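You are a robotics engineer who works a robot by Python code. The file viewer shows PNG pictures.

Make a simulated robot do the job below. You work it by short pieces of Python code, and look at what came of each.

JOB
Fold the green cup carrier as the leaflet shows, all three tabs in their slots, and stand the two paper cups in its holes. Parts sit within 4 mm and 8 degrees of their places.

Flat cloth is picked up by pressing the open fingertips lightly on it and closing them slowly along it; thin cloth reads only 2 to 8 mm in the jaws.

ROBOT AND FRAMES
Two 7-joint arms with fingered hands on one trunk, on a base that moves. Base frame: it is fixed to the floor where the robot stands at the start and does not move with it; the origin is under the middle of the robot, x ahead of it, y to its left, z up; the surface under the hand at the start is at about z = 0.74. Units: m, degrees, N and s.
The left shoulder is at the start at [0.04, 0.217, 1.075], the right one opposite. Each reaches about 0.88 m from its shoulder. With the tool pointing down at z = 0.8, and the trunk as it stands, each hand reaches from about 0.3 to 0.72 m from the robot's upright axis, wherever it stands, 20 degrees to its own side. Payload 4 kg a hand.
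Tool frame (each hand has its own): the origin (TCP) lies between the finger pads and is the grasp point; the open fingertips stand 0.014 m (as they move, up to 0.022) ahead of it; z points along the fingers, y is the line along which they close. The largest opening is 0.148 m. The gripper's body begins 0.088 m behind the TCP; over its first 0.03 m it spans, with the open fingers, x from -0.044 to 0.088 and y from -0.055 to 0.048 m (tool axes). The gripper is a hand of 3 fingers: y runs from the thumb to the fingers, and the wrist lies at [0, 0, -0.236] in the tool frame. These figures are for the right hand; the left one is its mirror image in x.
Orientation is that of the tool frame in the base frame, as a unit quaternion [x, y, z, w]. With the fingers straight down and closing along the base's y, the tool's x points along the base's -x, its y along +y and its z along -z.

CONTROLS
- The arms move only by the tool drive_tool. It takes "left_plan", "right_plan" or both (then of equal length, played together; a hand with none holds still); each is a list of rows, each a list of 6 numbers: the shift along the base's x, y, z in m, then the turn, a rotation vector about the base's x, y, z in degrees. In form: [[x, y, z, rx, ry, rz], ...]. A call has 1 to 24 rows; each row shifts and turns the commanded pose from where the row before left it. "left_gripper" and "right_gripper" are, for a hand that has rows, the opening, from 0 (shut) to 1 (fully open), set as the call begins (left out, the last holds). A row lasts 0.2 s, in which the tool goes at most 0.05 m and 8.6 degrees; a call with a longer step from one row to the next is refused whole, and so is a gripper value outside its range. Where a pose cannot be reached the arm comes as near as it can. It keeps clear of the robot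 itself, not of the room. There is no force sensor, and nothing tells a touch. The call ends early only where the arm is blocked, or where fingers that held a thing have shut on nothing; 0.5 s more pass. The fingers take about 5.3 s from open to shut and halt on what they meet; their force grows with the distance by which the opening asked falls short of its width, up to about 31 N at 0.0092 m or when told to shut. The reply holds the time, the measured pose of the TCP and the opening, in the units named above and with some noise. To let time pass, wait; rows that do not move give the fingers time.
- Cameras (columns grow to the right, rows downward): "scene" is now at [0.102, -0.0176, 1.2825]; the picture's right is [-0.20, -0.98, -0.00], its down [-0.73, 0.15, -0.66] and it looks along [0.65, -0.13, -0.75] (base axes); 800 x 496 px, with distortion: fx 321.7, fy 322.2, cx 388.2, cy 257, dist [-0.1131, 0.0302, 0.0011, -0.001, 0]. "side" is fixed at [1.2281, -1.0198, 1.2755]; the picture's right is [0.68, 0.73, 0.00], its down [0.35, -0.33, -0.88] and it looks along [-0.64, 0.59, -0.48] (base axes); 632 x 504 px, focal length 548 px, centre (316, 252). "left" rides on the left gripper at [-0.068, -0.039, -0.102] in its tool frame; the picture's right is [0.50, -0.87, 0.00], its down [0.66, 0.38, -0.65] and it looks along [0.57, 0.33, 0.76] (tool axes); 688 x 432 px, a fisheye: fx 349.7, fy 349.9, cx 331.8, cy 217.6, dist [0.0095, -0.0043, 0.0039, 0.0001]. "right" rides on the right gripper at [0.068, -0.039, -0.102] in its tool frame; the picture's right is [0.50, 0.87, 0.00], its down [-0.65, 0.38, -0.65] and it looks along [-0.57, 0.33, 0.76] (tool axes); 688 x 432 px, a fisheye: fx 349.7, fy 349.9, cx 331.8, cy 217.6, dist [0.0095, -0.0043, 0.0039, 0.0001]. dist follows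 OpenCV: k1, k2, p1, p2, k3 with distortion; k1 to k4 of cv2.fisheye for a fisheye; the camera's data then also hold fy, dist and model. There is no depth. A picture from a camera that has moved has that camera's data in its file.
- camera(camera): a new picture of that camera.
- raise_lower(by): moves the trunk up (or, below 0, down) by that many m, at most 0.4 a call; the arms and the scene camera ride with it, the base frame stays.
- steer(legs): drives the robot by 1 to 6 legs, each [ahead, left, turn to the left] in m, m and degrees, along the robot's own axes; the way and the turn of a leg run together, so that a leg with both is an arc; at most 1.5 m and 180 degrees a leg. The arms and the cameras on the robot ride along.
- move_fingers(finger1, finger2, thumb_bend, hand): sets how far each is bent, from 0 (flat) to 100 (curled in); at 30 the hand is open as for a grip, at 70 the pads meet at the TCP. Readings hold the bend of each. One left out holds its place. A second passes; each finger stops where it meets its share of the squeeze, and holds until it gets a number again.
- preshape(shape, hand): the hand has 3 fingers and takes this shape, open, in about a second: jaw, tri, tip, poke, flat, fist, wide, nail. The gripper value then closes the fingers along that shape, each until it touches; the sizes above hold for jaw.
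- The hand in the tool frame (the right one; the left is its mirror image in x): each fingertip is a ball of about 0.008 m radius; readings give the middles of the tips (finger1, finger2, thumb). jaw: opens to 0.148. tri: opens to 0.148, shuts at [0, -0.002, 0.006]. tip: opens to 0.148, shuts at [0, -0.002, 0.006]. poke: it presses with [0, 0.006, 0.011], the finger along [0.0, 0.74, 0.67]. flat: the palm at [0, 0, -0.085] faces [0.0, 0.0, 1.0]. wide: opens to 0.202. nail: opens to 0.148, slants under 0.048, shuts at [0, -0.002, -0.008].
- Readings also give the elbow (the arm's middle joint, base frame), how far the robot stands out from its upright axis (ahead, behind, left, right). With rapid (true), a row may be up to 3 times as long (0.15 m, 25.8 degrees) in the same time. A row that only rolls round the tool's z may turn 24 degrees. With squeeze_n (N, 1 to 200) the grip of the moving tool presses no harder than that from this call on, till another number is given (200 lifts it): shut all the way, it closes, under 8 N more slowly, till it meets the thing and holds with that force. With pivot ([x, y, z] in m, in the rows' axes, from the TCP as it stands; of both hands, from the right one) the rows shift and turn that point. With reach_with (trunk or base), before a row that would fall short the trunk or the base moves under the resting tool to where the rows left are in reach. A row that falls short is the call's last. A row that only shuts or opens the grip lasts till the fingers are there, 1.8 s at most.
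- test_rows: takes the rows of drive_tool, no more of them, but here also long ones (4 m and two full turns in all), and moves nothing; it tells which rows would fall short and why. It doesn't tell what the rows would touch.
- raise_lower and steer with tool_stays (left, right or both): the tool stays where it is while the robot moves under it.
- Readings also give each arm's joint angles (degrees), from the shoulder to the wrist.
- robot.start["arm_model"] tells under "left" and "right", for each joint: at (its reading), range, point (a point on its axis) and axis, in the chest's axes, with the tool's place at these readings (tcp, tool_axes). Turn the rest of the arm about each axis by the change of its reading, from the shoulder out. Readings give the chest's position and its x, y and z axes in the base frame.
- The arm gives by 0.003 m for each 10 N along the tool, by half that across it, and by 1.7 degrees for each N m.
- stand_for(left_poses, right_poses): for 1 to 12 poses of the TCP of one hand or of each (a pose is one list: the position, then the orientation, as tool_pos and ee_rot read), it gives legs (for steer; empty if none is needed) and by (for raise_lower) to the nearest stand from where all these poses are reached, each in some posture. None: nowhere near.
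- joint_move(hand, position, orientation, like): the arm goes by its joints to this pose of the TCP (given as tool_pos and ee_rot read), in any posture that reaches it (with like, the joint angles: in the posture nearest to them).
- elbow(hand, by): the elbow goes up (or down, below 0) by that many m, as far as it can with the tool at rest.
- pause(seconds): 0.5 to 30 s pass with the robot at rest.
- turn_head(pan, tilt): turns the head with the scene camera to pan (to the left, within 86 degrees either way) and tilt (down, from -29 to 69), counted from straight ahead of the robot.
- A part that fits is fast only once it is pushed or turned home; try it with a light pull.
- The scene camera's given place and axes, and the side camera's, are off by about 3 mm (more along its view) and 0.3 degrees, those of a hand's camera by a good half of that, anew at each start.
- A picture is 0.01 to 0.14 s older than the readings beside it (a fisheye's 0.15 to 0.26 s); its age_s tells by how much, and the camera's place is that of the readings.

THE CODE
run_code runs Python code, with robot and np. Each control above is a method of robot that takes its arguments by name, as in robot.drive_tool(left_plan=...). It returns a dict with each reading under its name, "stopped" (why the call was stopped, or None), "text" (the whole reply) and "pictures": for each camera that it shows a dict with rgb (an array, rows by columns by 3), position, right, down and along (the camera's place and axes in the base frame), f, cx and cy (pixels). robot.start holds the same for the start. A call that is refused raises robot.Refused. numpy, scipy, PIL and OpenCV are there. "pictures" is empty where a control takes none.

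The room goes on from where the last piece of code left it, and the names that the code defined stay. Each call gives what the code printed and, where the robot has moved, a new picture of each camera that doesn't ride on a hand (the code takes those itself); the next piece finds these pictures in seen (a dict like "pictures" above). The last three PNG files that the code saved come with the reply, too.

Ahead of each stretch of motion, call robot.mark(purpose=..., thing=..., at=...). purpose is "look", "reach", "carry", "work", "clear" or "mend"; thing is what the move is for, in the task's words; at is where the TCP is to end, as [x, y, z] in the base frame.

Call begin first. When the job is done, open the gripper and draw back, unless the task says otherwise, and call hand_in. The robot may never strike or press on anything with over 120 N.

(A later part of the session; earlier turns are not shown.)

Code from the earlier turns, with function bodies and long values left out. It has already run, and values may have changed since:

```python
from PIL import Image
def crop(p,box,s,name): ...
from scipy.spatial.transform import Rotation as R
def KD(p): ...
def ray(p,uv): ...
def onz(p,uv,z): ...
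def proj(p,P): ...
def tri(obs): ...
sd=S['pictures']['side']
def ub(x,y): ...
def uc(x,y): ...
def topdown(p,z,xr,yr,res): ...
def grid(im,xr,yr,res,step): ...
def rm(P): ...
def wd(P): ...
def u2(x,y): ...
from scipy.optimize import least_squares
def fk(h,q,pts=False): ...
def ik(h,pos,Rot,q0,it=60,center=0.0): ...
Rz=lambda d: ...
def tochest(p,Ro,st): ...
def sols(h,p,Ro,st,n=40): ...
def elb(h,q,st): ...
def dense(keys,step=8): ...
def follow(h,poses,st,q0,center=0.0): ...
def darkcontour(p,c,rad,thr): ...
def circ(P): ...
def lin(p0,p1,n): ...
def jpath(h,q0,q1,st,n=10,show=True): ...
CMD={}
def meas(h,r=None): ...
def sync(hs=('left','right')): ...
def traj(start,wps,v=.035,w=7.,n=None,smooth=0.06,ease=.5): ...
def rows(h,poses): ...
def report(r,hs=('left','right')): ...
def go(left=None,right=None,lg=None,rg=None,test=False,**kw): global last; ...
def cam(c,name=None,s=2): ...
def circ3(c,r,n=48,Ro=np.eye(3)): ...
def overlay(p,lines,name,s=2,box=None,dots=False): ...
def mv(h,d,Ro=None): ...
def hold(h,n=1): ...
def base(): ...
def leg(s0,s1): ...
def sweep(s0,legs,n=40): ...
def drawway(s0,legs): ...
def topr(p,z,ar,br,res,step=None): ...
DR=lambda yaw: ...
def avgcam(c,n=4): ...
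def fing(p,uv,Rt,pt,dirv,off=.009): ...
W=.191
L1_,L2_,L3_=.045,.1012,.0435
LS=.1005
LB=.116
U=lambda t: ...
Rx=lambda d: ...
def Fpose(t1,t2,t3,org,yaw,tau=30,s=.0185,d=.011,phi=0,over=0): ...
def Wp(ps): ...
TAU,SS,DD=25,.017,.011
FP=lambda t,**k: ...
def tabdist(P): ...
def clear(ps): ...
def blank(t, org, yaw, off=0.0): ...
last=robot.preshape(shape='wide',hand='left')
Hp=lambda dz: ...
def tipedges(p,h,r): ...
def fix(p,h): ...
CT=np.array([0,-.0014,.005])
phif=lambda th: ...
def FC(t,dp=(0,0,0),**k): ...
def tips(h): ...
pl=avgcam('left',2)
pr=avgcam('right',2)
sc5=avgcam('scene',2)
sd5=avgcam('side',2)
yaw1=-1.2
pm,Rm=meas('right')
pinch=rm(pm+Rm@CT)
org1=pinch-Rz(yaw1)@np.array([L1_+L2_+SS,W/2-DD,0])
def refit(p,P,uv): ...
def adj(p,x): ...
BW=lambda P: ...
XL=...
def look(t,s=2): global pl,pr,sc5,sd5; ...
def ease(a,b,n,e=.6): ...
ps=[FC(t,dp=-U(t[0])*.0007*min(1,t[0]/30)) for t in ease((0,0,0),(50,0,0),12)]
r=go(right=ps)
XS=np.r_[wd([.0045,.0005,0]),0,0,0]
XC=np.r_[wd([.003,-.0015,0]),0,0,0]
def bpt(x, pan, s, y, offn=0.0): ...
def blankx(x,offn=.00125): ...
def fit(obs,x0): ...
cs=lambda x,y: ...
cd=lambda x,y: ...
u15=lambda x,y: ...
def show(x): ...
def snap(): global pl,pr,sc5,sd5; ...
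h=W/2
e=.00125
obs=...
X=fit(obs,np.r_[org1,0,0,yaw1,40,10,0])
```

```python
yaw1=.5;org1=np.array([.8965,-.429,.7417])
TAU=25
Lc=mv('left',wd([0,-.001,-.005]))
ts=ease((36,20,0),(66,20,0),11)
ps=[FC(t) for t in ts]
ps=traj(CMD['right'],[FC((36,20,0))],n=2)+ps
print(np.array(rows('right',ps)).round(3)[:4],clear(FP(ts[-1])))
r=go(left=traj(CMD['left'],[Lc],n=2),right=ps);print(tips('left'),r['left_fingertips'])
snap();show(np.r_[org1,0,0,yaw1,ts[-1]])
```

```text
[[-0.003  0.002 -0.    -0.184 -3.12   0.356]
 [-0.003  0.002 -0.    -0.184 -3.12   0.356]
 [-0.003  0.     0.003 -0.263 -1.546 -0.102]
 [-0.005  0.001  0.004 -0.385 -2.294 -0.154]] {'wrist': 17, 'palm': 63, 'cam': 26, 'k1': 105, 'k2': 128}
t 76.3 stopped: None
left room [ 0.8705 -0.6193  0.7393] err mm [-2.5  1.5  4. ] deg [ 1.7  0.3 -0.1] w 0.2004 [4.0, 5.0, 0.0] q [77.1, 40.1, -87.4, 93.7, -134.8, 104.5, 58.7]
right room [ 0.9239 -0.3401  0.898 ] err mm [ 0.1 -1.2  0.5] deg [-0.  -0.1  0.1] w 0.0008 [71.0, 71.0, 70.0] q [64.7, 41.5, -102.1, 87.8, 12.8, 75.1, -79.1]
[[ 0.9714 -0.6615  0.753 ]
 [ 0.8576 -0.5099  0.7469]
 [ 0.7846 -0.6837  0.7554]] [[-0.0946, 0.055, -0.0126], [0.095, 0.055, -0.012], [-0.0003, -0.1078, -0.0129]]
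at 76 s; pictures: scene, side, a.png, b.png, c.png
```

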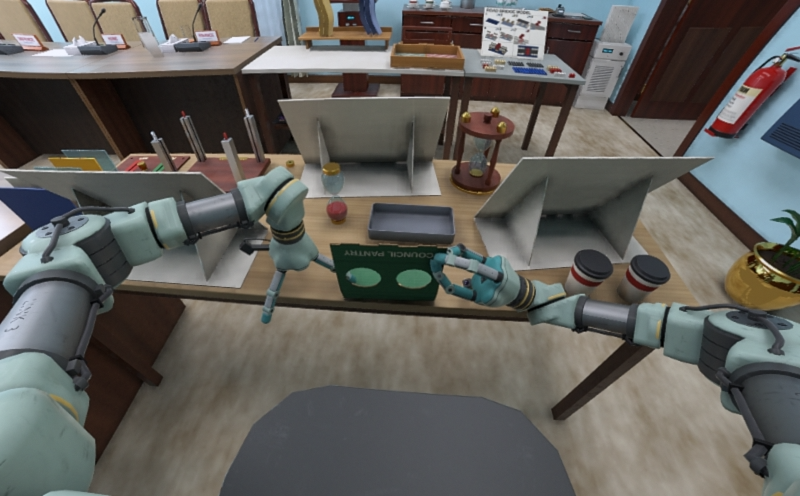

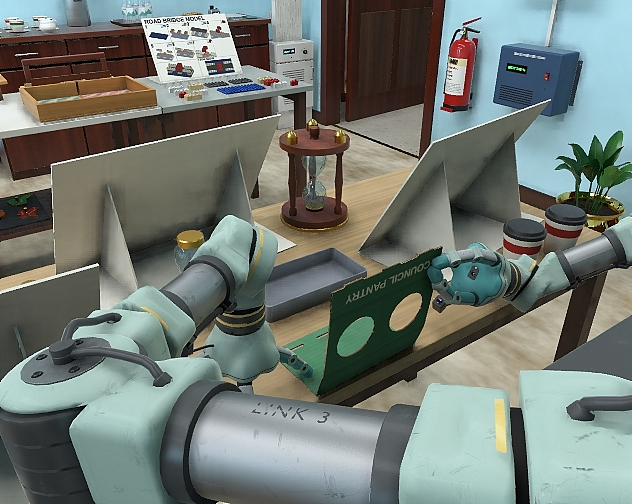

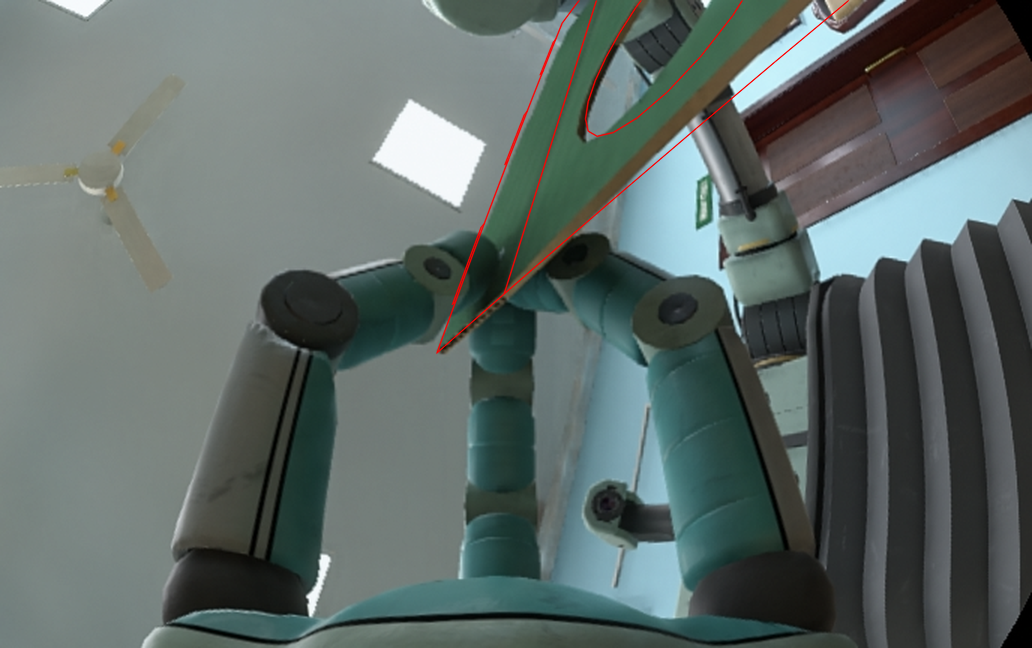

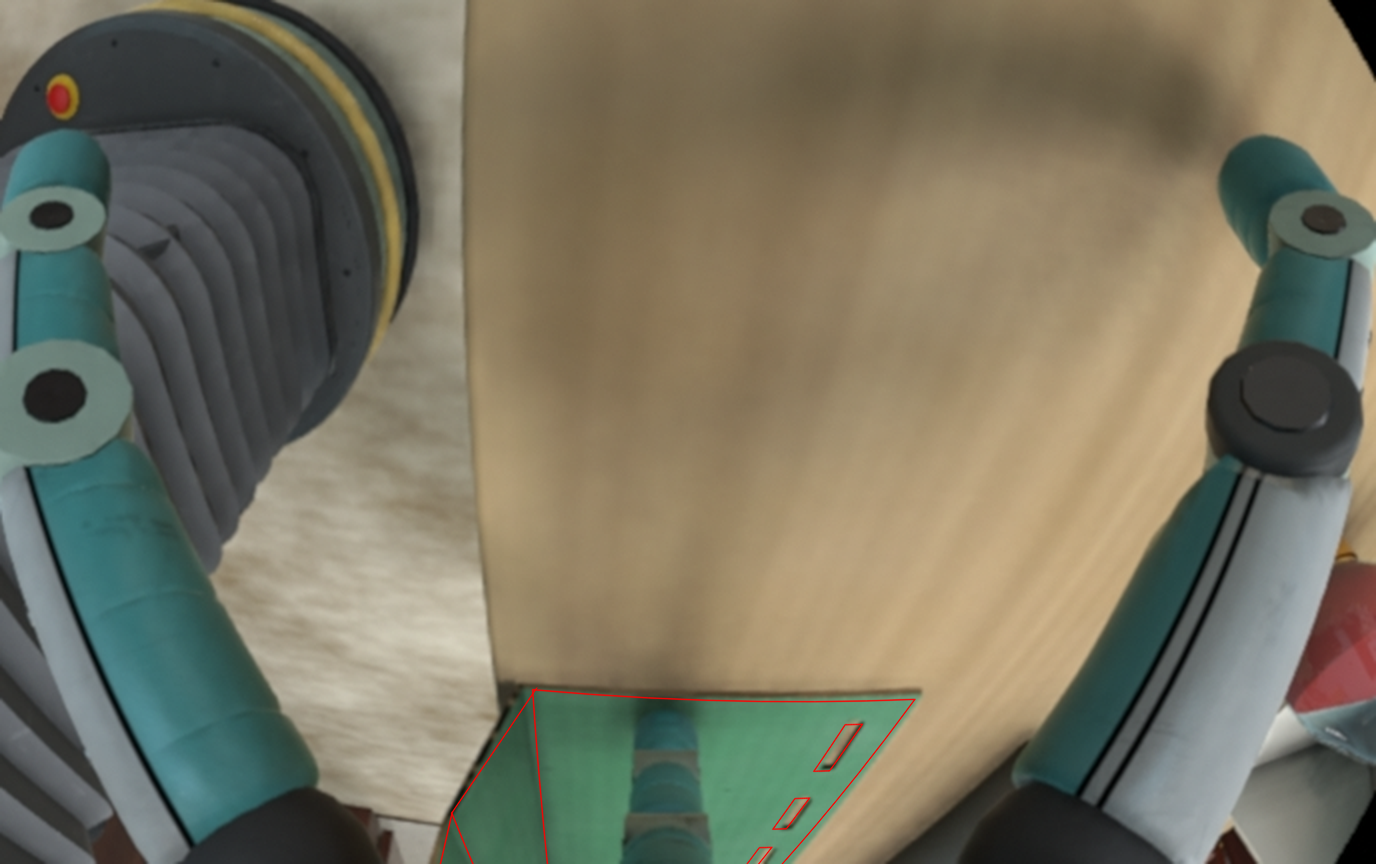

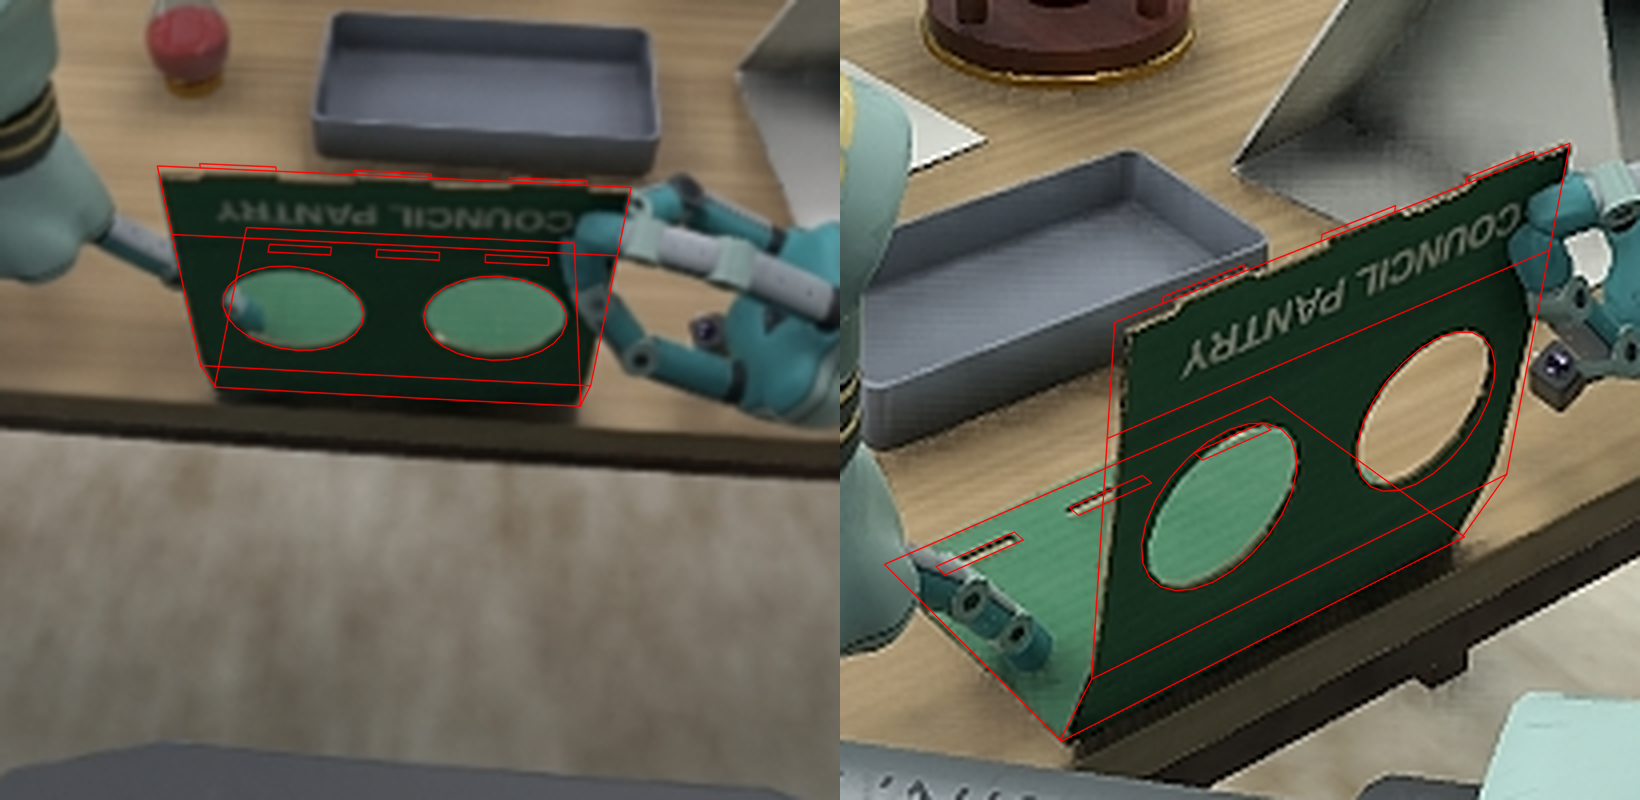

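```python
yaw1=1.4;org1=np.array([.8955,-.430,.7417])
t1s=ease((66,19,2),(91,20,3),6,.3);t2s=ease((91,20,3),(90,56,22),12,.4)
for t in (t1s+t2s)[::2]:print(t.round(),clear(FP(t)))
r=go(right=[FC(t) for t in t1s])
robot.mark(purpose='work',thing='fold the top of the cup carrier at its second crease',at=FC((90,80,60))[0].tolist())
r=go(right=[FC(t) for t in t2s]);print(r['right_fingertips'])
snap();show(np.r_[org1,0,0,yaw1,t2s[-1]])
```

```text
[69. 19.  2.] {'wrist': 18, 'palm': 61, 'cam': 24, 'k1': 106, 'k2': 128}
[78. 20.  2.] {'wrist': 22, 'palm': 57, 'cam': 21, 'k1': 109, 'k2': 130}
[88. 20.  3.] {'wrist': 27, 'palm': 53, 'cam': 18, 'k1': 111, 'k2': 131}
[91. 22.  4.] {'wrist': 32, 'palm': 51, 'cam': 17, 'k1': 110, 'k2': 128}
[91. 28.  7.] {'wrist': 40, 'palm': 51, 'cam': 18, 'k1': 103, 'k2': 121}
[91. 34. 11.] {'wrist': 51, 'palm': 52, 'cam': 21, 'k1': 93, 'k2': 111}
[90. 42. 14.] {'wrist': 59, 'palm': 54, 'cam': 25, 'k1': 82, 'k2': 99}
[90. 48. 18.] {'wrist': 63, 'palm': 54, 'cam': 29, 'k1': 71, 'k2': 87}
[90. 54. 21.] {'wrist': 65, 'palm': 55, 'cam': 32, 'k1': 62, 'k2': 77}
t 78.0 stopped: None
right room [ 0.8517 -0.3411  0.8944] err mm [-0.2  0.2 -0.2] deg [-0.1  0.2  0.1] w 0.0007 [71.0, 71.0, 70.0] q [70.8, 39.7, -108.2, 85.7, 31.4, 64.8, -55.5]
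t 81.0 stopped: None
right room [ 0.7956 -0.341   0.8476] err mm [0.4 1.7 0.3] deg [-0.1 -0.1 -0.4] w 0.0007 [71.0, 71.0, 70.0] q [85.3, 36.0, -126.4, 86.2, 54.4, 47.0, -6.8]
[[0.0059, 0.0042, 0.0047], [-0.0049, 0.0061, 0.0056], [0.0, -0.0088, 0.0063]]
at 81 s; pictures: scene, side, a.png, b.png, c.png
```

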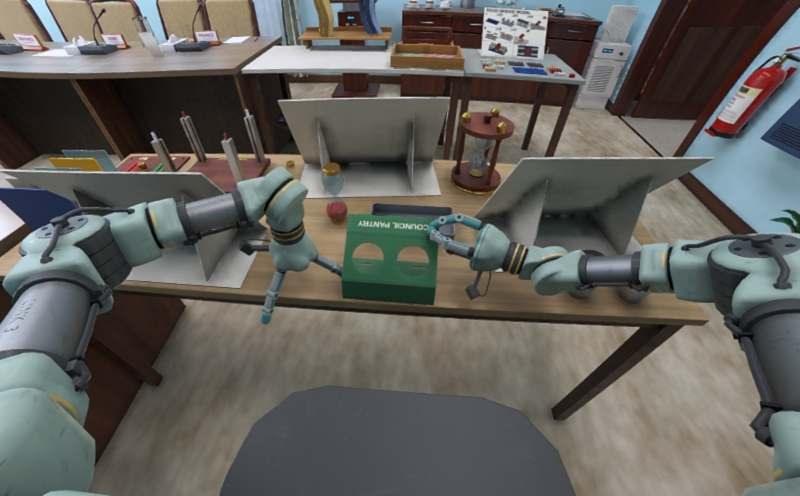

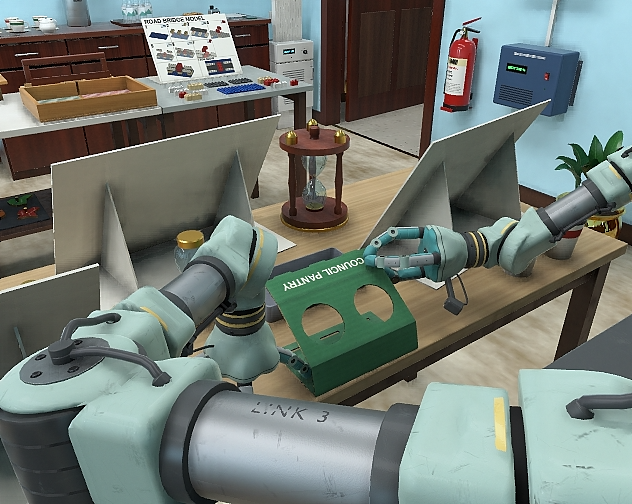

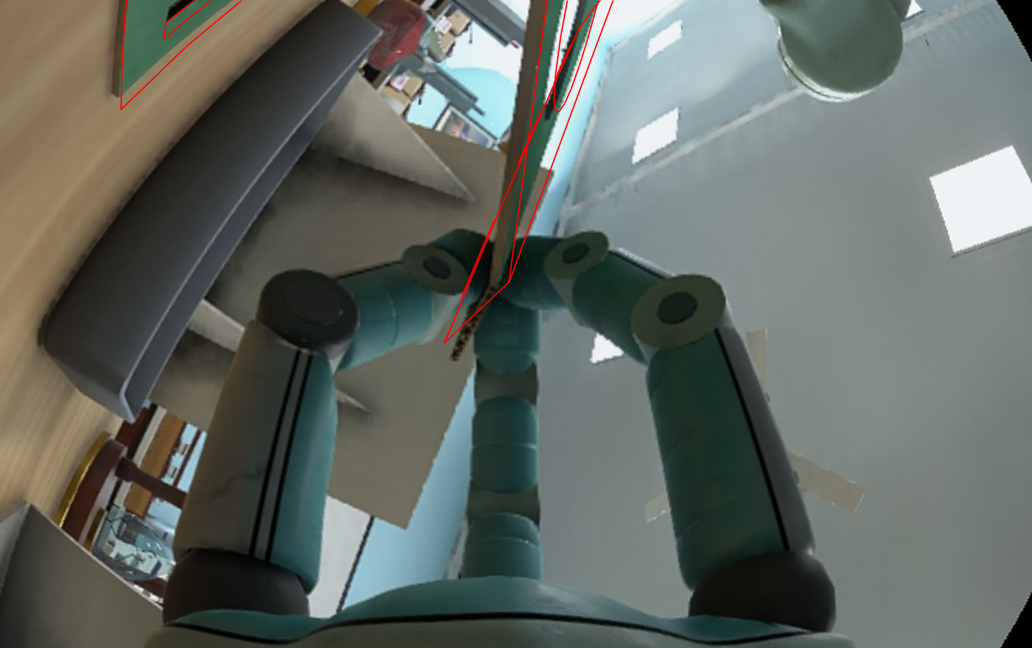

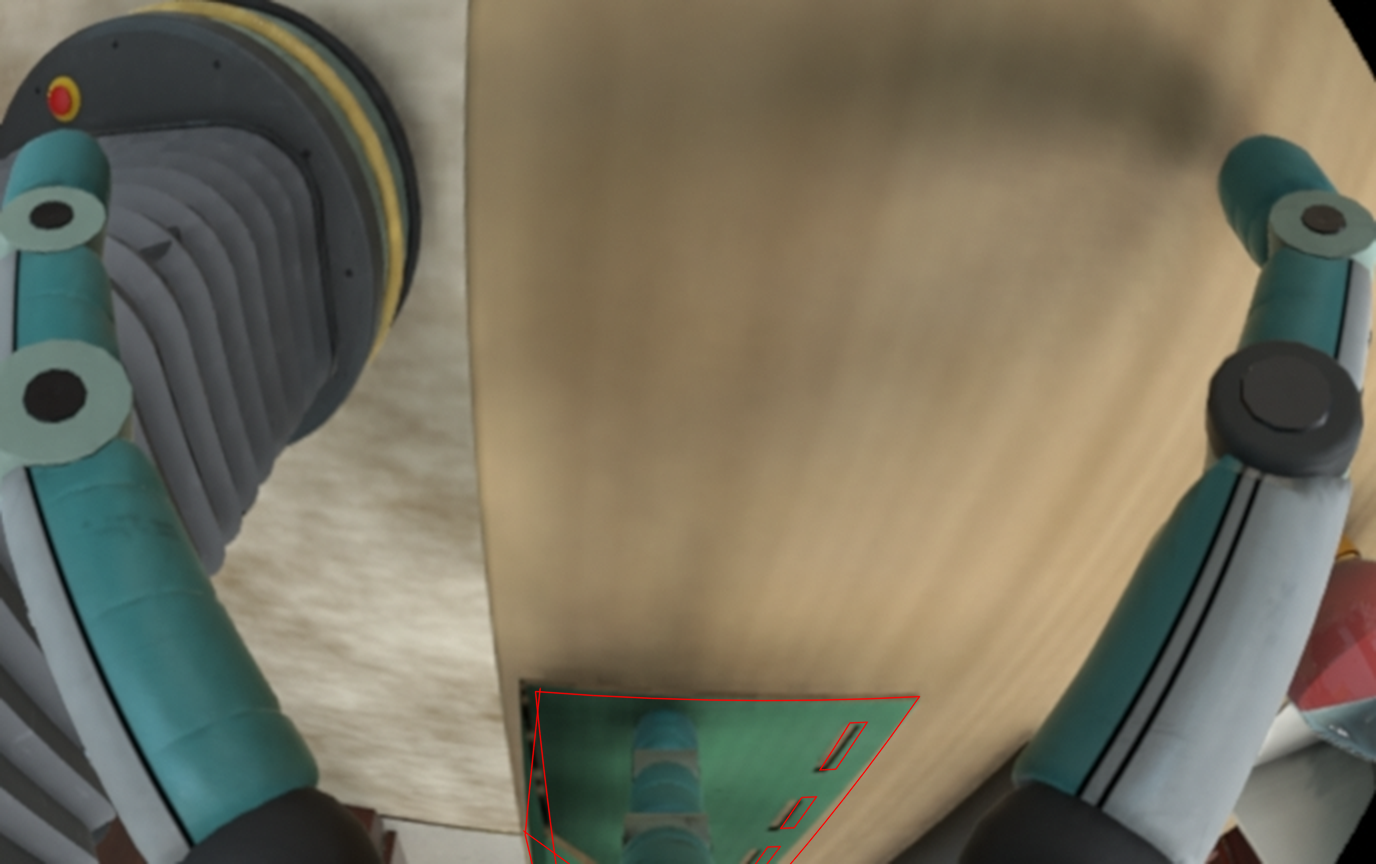

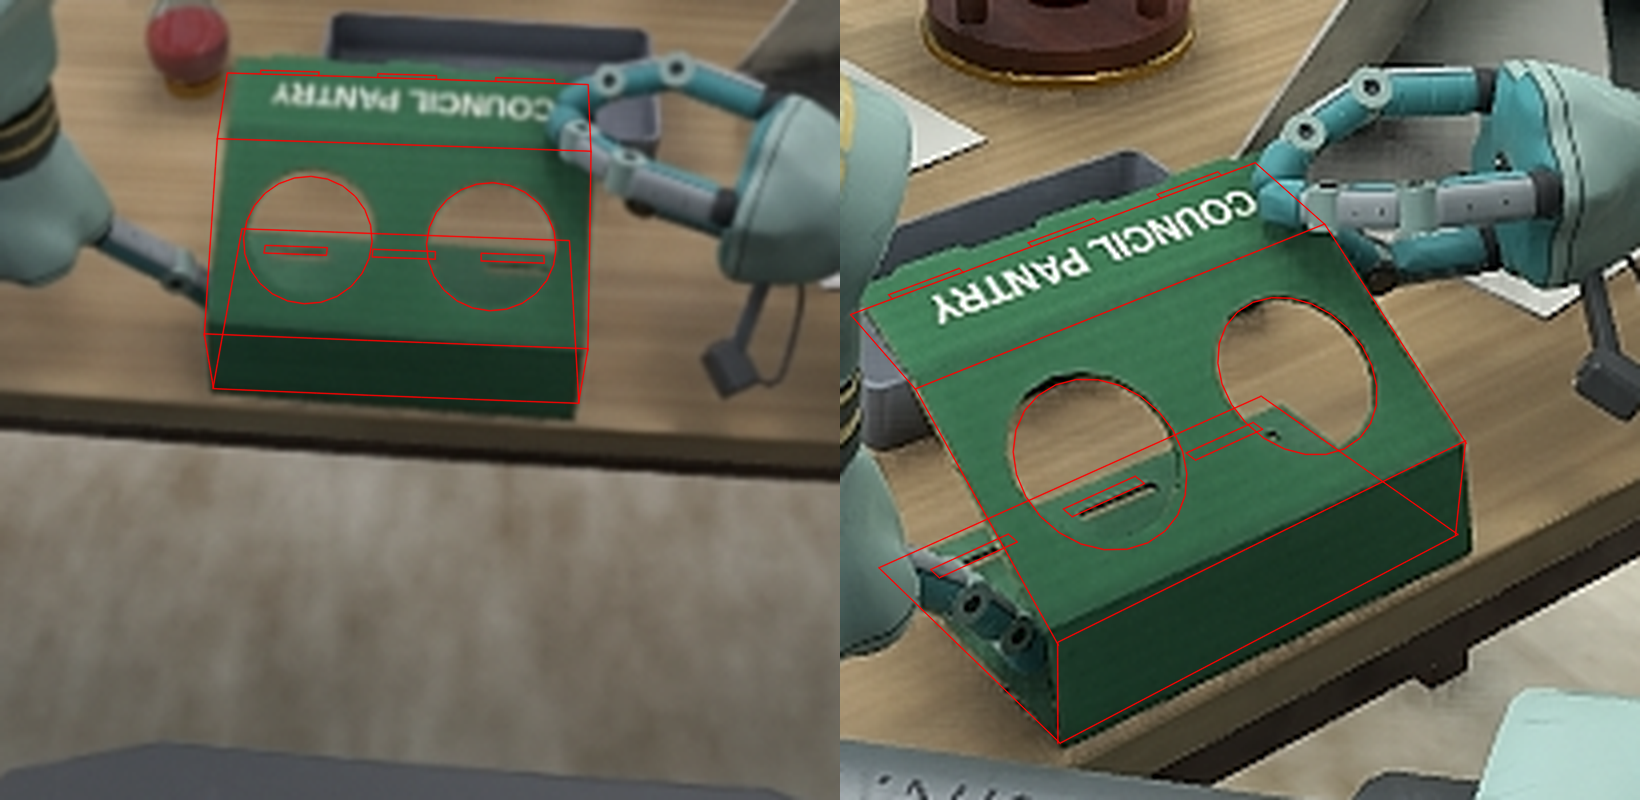

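```python
def pinchobs():
    pm,Rm=meas('right');return rm(pm+Rm@CT)
obs=[(sd5,(0,0,h,-e),cd(1472,551)),(sd5,(0,0,-h,-e),cd(1062,748)),(sd5,(1,L1_,h,-e),cd(1464,438)),(sd5,(1,L1_,-h,-e),cd(1052,629)),(sd5,(0,-LS,0,e),cd(1118,502)),(sd5,(0,-LB,h,e),cd(1281,405)),
(sd5,(2,L2_,-h,-e),cd(916,377)),(sd5,(3,L3_,-h,-e),cd(861,290)),(sd5,(2,L2_/2,-.0462,-e),cd(1095,459)),(sd5,(2,L2_/2,.0462,-e),cd(1297,374)),
(sc5,(3,L3_,-h,-e),cs(237,57)),(sc5,(0,0,h,-e),cs(576,419)),
(pl,(0,-LB,-h,e),u2(915,697)),(pl,(0,0,-h,0),u2(526,688)),(pl,(1,L1_,-h,0),u2(542,835)),(pl,(0,-LS,0,e),u2(789,816)),(pl,(0,-LS,-.0623,e),u2(838,748)),
(pr,(3,L3_,h,0),u15(455,360)),(pr,(3,0,h,0),u15(497,283)),(pr,(0,-LB,h,e),u15(121,97))]
X=fit(obs,np.r_[org1,0,0,0,97,48,10]);show(X)
def inblank(X,P):return R.from_euler('xyz',X[3:6],degrees=True).inv().apply(P-X[:3])
def inflap(X,P):
    d=inblank(X,P)-inblank(X,bpt(X,3,0,0));th=X[6:9].sum();return np.array([d@U(th),W/2-d[1],d@U(th+90)])
print('pinch s,d,n',inflap(X,pinchobs()),'H',inblank(X,tips('left')[1]))
```

```text
fit [ 0.9003 -0.4308  0.7422 -0.2262 -0.5656 -0.6069 98.8186 48.5119 10.9985] res mm [-0.7 -0.1 -0.7  0.6  2.4  2.9 -0.7  2.3 -0.7 -0.6 -0.9 -0.3 -1.5  0.5 -3.2 -0.3  0.6 -1.6  0.8 -0.8 -1.1  0.2  0.3 -0.4 -1.3  1.2  1.2 -0.   0.3
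  0.3 -2.  -0.6 -2.   0.8 -0.2  0.5 -0.2  0.8 -3.1 -0.5]
base corner z [np.float64(0.7426), np.float64(0.7418), np.float64(0.7414), np.float64(0.7407)]
pinch s,d,n [ 0.0161  0.0116 -0.0003] H [-0.0402 -0.0796  0.0042]
at 81 s; pictures: a.png, b.png, c.png
```

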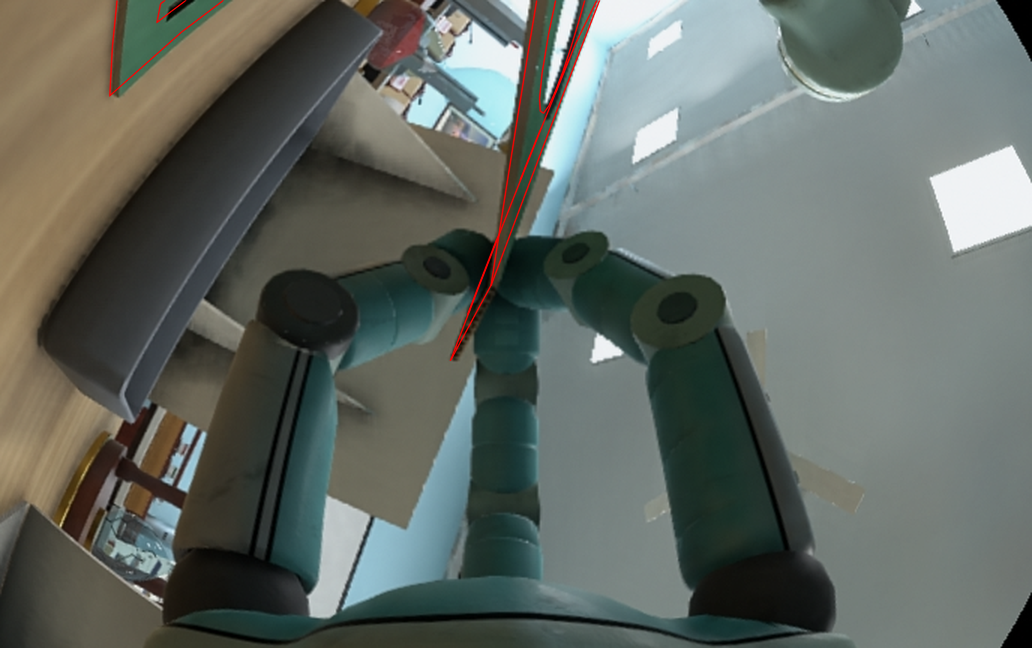

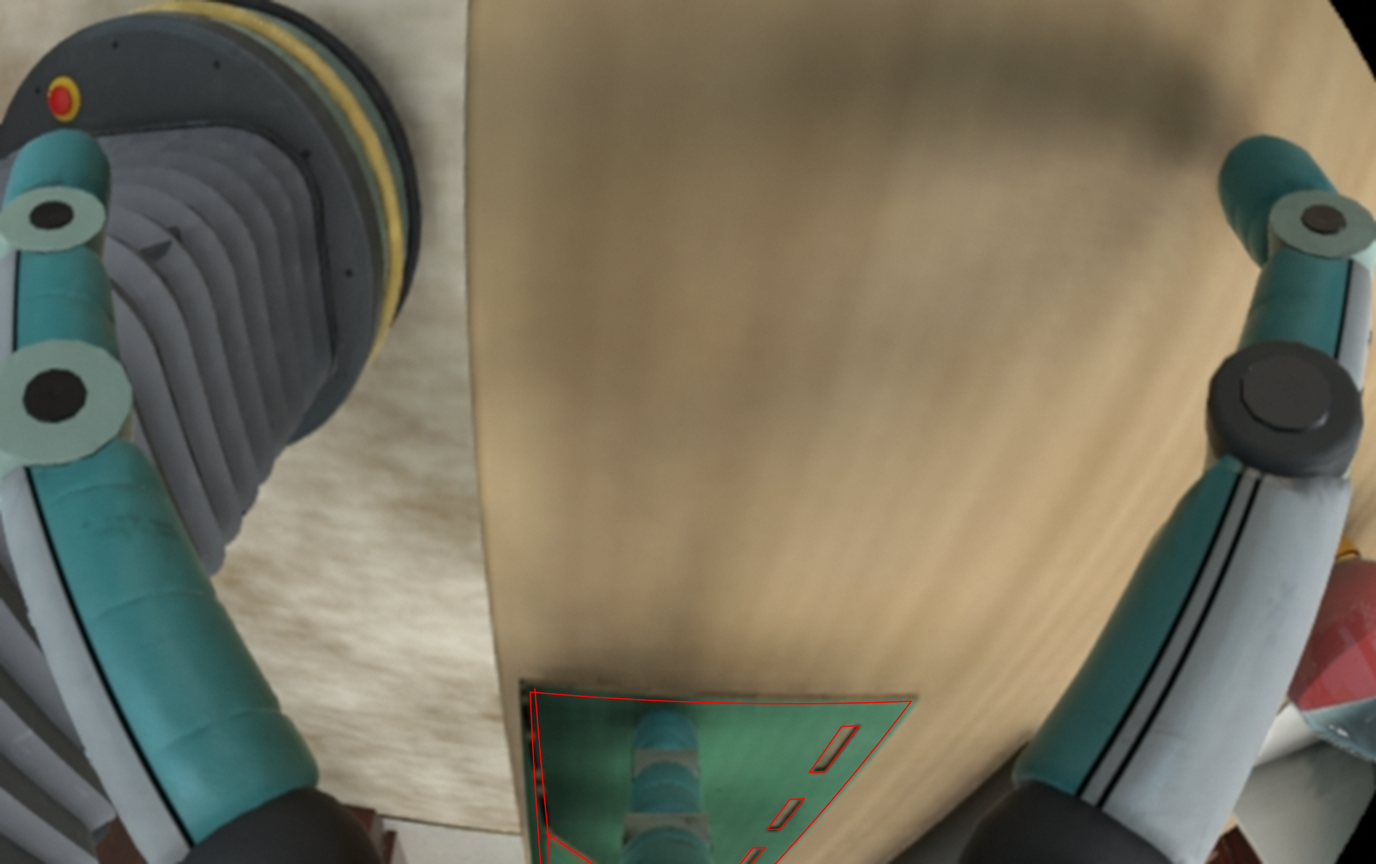

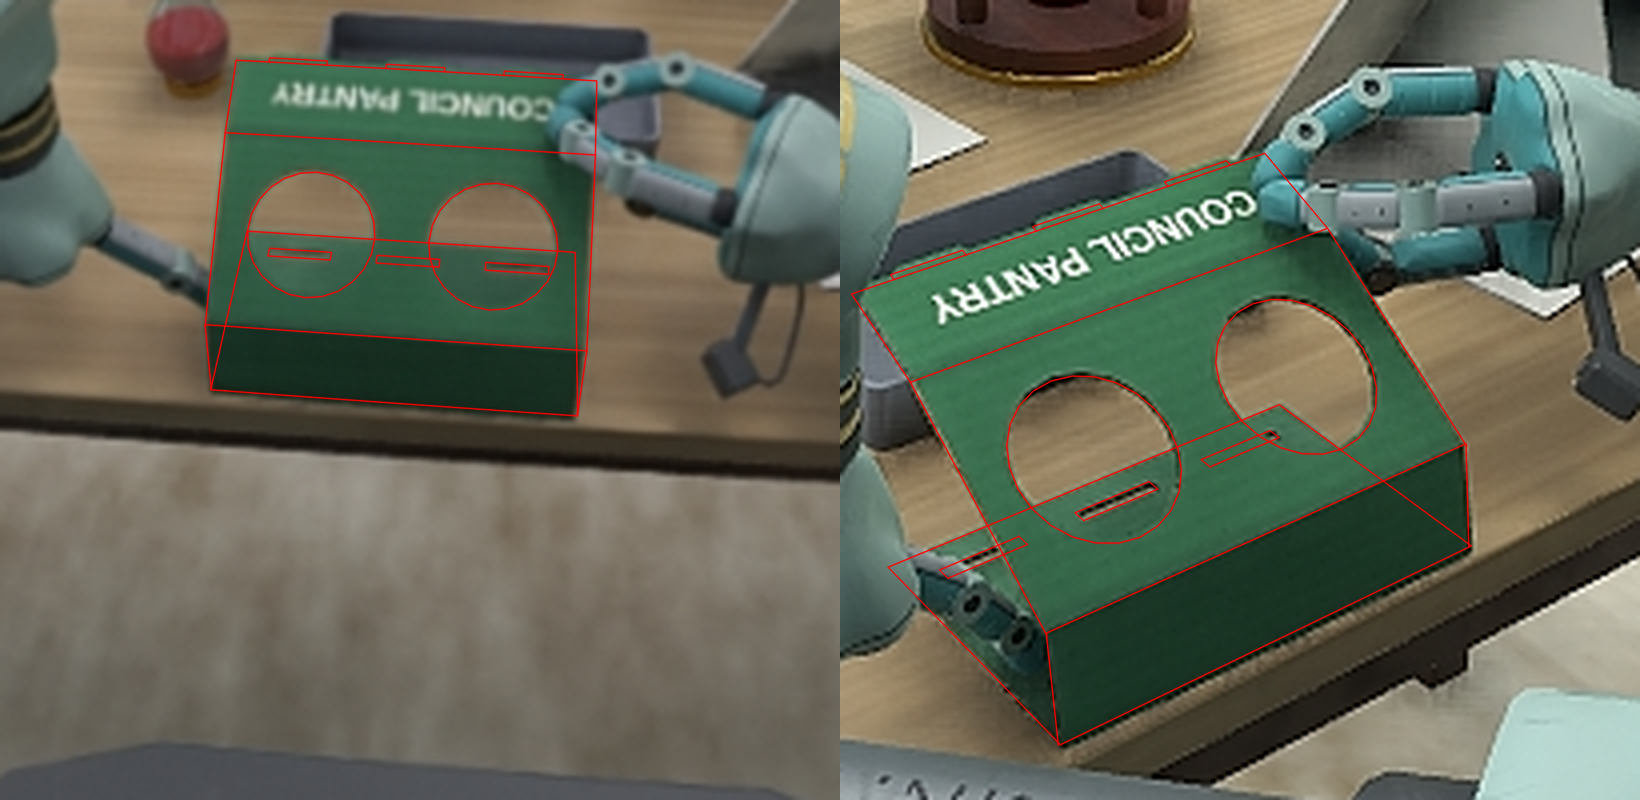

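```python
s0=rm(tri([(adj(sd,XS),u2(915,540)),(sc5,(530,267))])[0]);s1=rm(tri([(adj(sd,XS),u2(888,322)),(sc5,(548,177))])[0]);print('strut',s0,s1)
def segd(P,a,b):
    t=np.clip((P-a)@(b-a)/((b-a)@(b-a)),0,1);return np.linalg.norm(P-a-t*(b-a))
yaw1=-1.0;org1=np.array([.9005,-.431,.7420]);SS=.0163;DD=.0116
off=rm(meas('right')[0]-CMD['right'][0])
phif=lambda th:np.interp(th,[158,200,235,270],[-6,-1,4,7])
for t,ov in [((99,48.5,11),10),((95,70,42),15),((91,82,68),17),((90,85,90),17),((90,90,90),17)]:
    ps=FP(t,over=ov);wv=ps[0]-.236*ps[1][:,2];print(t,clear(ps),wv,round(segd(wv,s0,s1),3))
ts=ease((99,48.5,11,10),(95,69,42,15),13,.5)
ps=[FC(t[:3],over=t[3]) for t in ts]
print(np.array(rows('right',ps)).round(3)[:3])
r=go(right=ps,rg=0,squeeze_n=31);print(r['right_fingertips'])
snap();show(np.r_[org1,0,0,yaw1,ts[-1][:3]])
```

```text
strut [ 0.776  -0.1057  0.7379] [ 0.7208 -0.1189  0.9444]
(99, 48.5, 11) {'wrist': 65, 'palm': 55, 'cam': 34, 'k1': 58, 'k2': 73} [ 0.9027 -0.13    0.8524] 0.153
(95, 70, 42) {'wrist': 88, 'palm': 31, 'cam': 93, 'k1': 38, 'k2': 42} [ 0.8643 -0.128   0.8748] 0.122
(91, 82, 68) {'wrist': 94, 'palm': 32, 'cam': 127, 'k1': 26, 'k2': 25} [ 0.835  -0.1281  0.8808] 0.095
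(90, 85, 90) {'wrist': 97, 'palm': 33, 'cam': 140, 'k1': 13, 'k2': 14} [ 0.8081 -0.1283  0.8841] 0.07
(90, 90, 90) {'wrist': 89, 'palm': 21, 'cam': 133, 'k1': 3, 'k2': 5} [ 0.8017 -0.1284  0.8756] 0.062
[[ 0.     0.    -0.001 -0.821 -2.655 -2.313]
 [-0.001  0.    -0.002 -0.78  -3.019  0.041]
 [-0.001  0.    -0.003 -0.937 -3.618  0.025]]
t 84.2 stopped: None
right room [ 0.786  -0.3411  0.81  ] err mm [-0.5  1.2  0.3] deg [-0.3  0.  -0.6] w 0.0003 [71.0, 72.0, 70.0] q [89.6, 32.7, -129.7, 81.7, 40.1, 35.9, 64.9]
[[0.0066, 0.0017, 0.0053], [0.0004, 0.0063, 0.0031], [0.0003, -0.0075, 0.0057]]
at 84 s; pictures: scene, side, a.png, b.png, c.png
```

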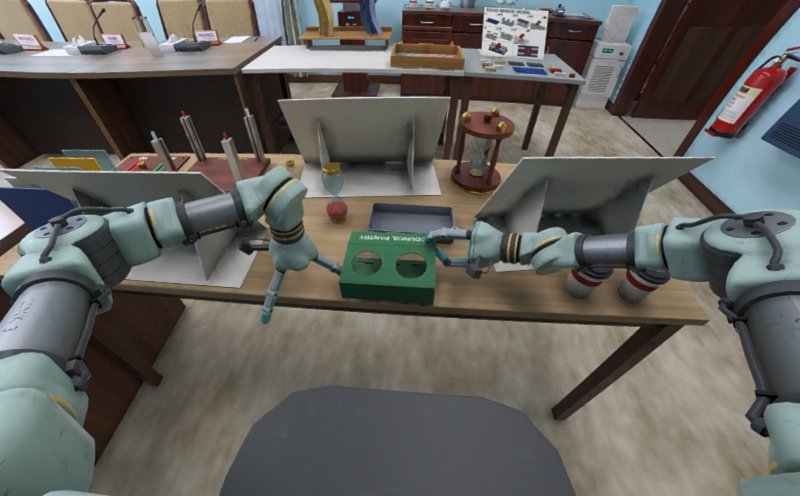

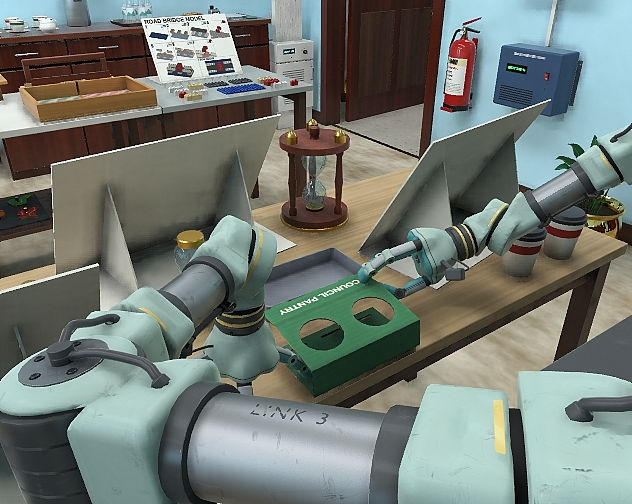

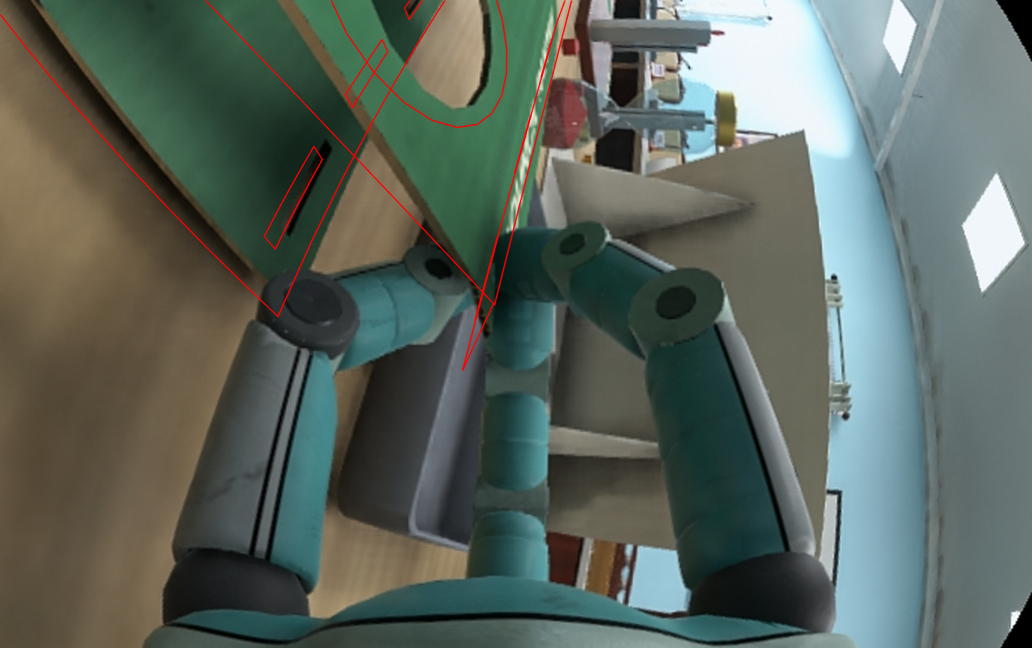

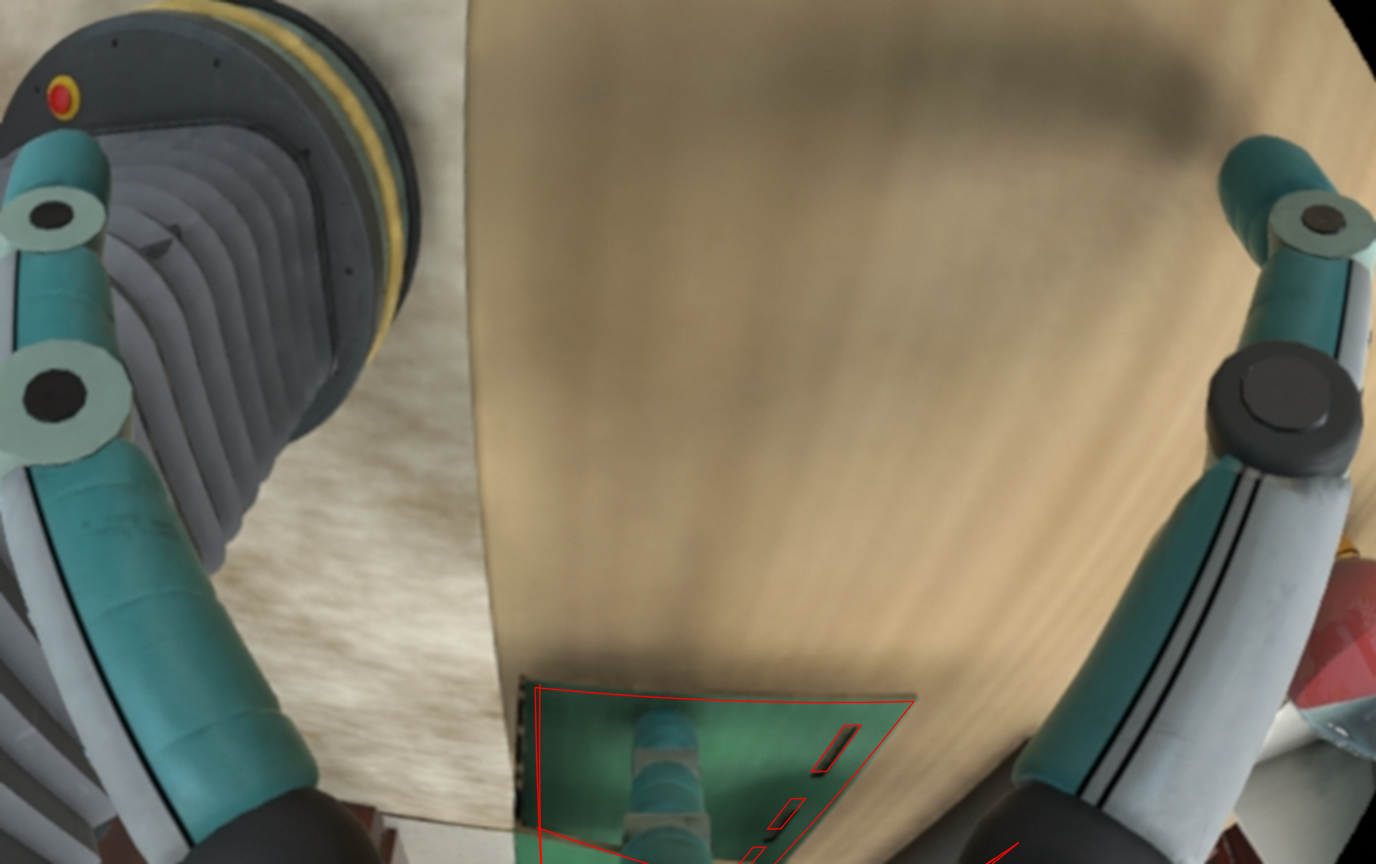

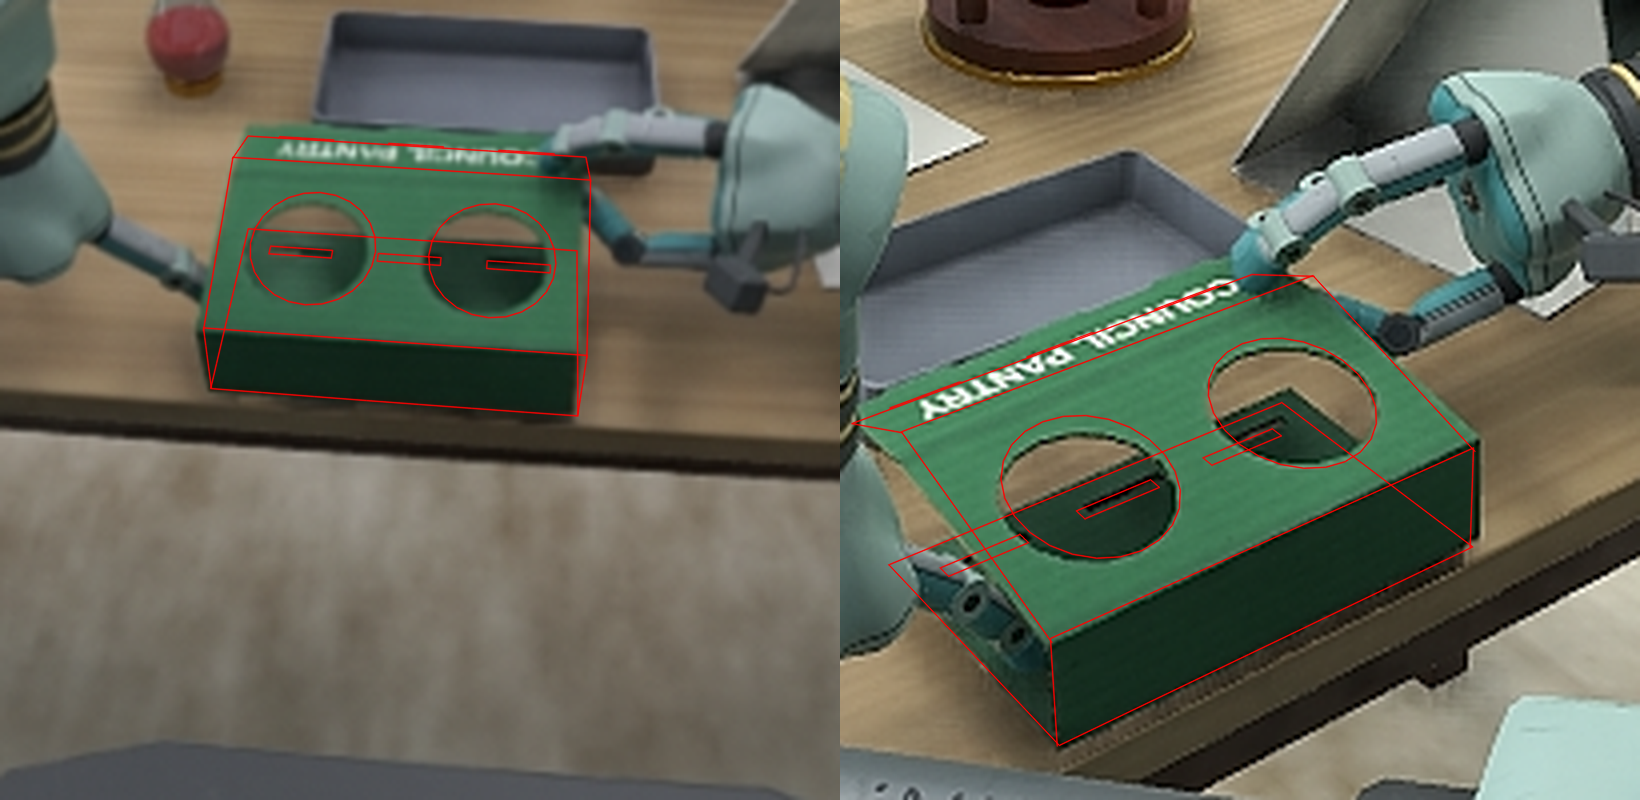

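```python
robot.mark(purpose='work',thing='fold the tab flap of the cup carrier down',at=FC((90,85,90))[0].tolist())
last=robot.move_fingers(finger1=65,finger2=64,thumb_bend=78,hand='right');report(last);print(last['right_fingertips']);print(last['text'][:300])
snap();show(np.r_[org1,0,0,yaw1,ts[-1][:3]])
```

```text
t 85.7 stopped: None
left room [ 0.8718 -0.6223  0.7389] err mm [-1.1 -1.5  3.6] deg [ 1.8  0.3 -0.1] w 0.2007 [4.0, 4.0, 0.0] q [77.1, 40.3, -87.4, 94.0, -134.8, 104.5, 58.6]
right room [ 0.787  -0.3441  0.8099] err mm [ 0.5 -1.8  0.2] deg [-0.1 -0.2 -0.2] w 0.0083 [65.0, 52.0, 69.0] q [89.8, 32.5, -129.9, 81.7, 40.1, 35.9, 65.2]
[[0.0153, 0.0091, 0.0056], [-0.0406, 0.0063, 0.0094], [0.0, -0.0081, 0.0048]]
clock: 85.7
left_tool_pos: [0.7806, -0.7335, 0.7389]
left_ee_rot: [0.506, 0.862, -0.019, 0.005]
left_gripper_width: 0.2007
left_shape: wide
left_bend: [4.0, 4.0, 0.0]
left_fingertips: [[-0.0946, 0.055, -0.0126], [0.0959, 0.0553, -0.0136], [-0.0003, -0.1078, -0.0129]]
left_joint angles: [77.1, 40.3,
at 86 s; pictures: scene, side, a.png, b.png, c.png
```

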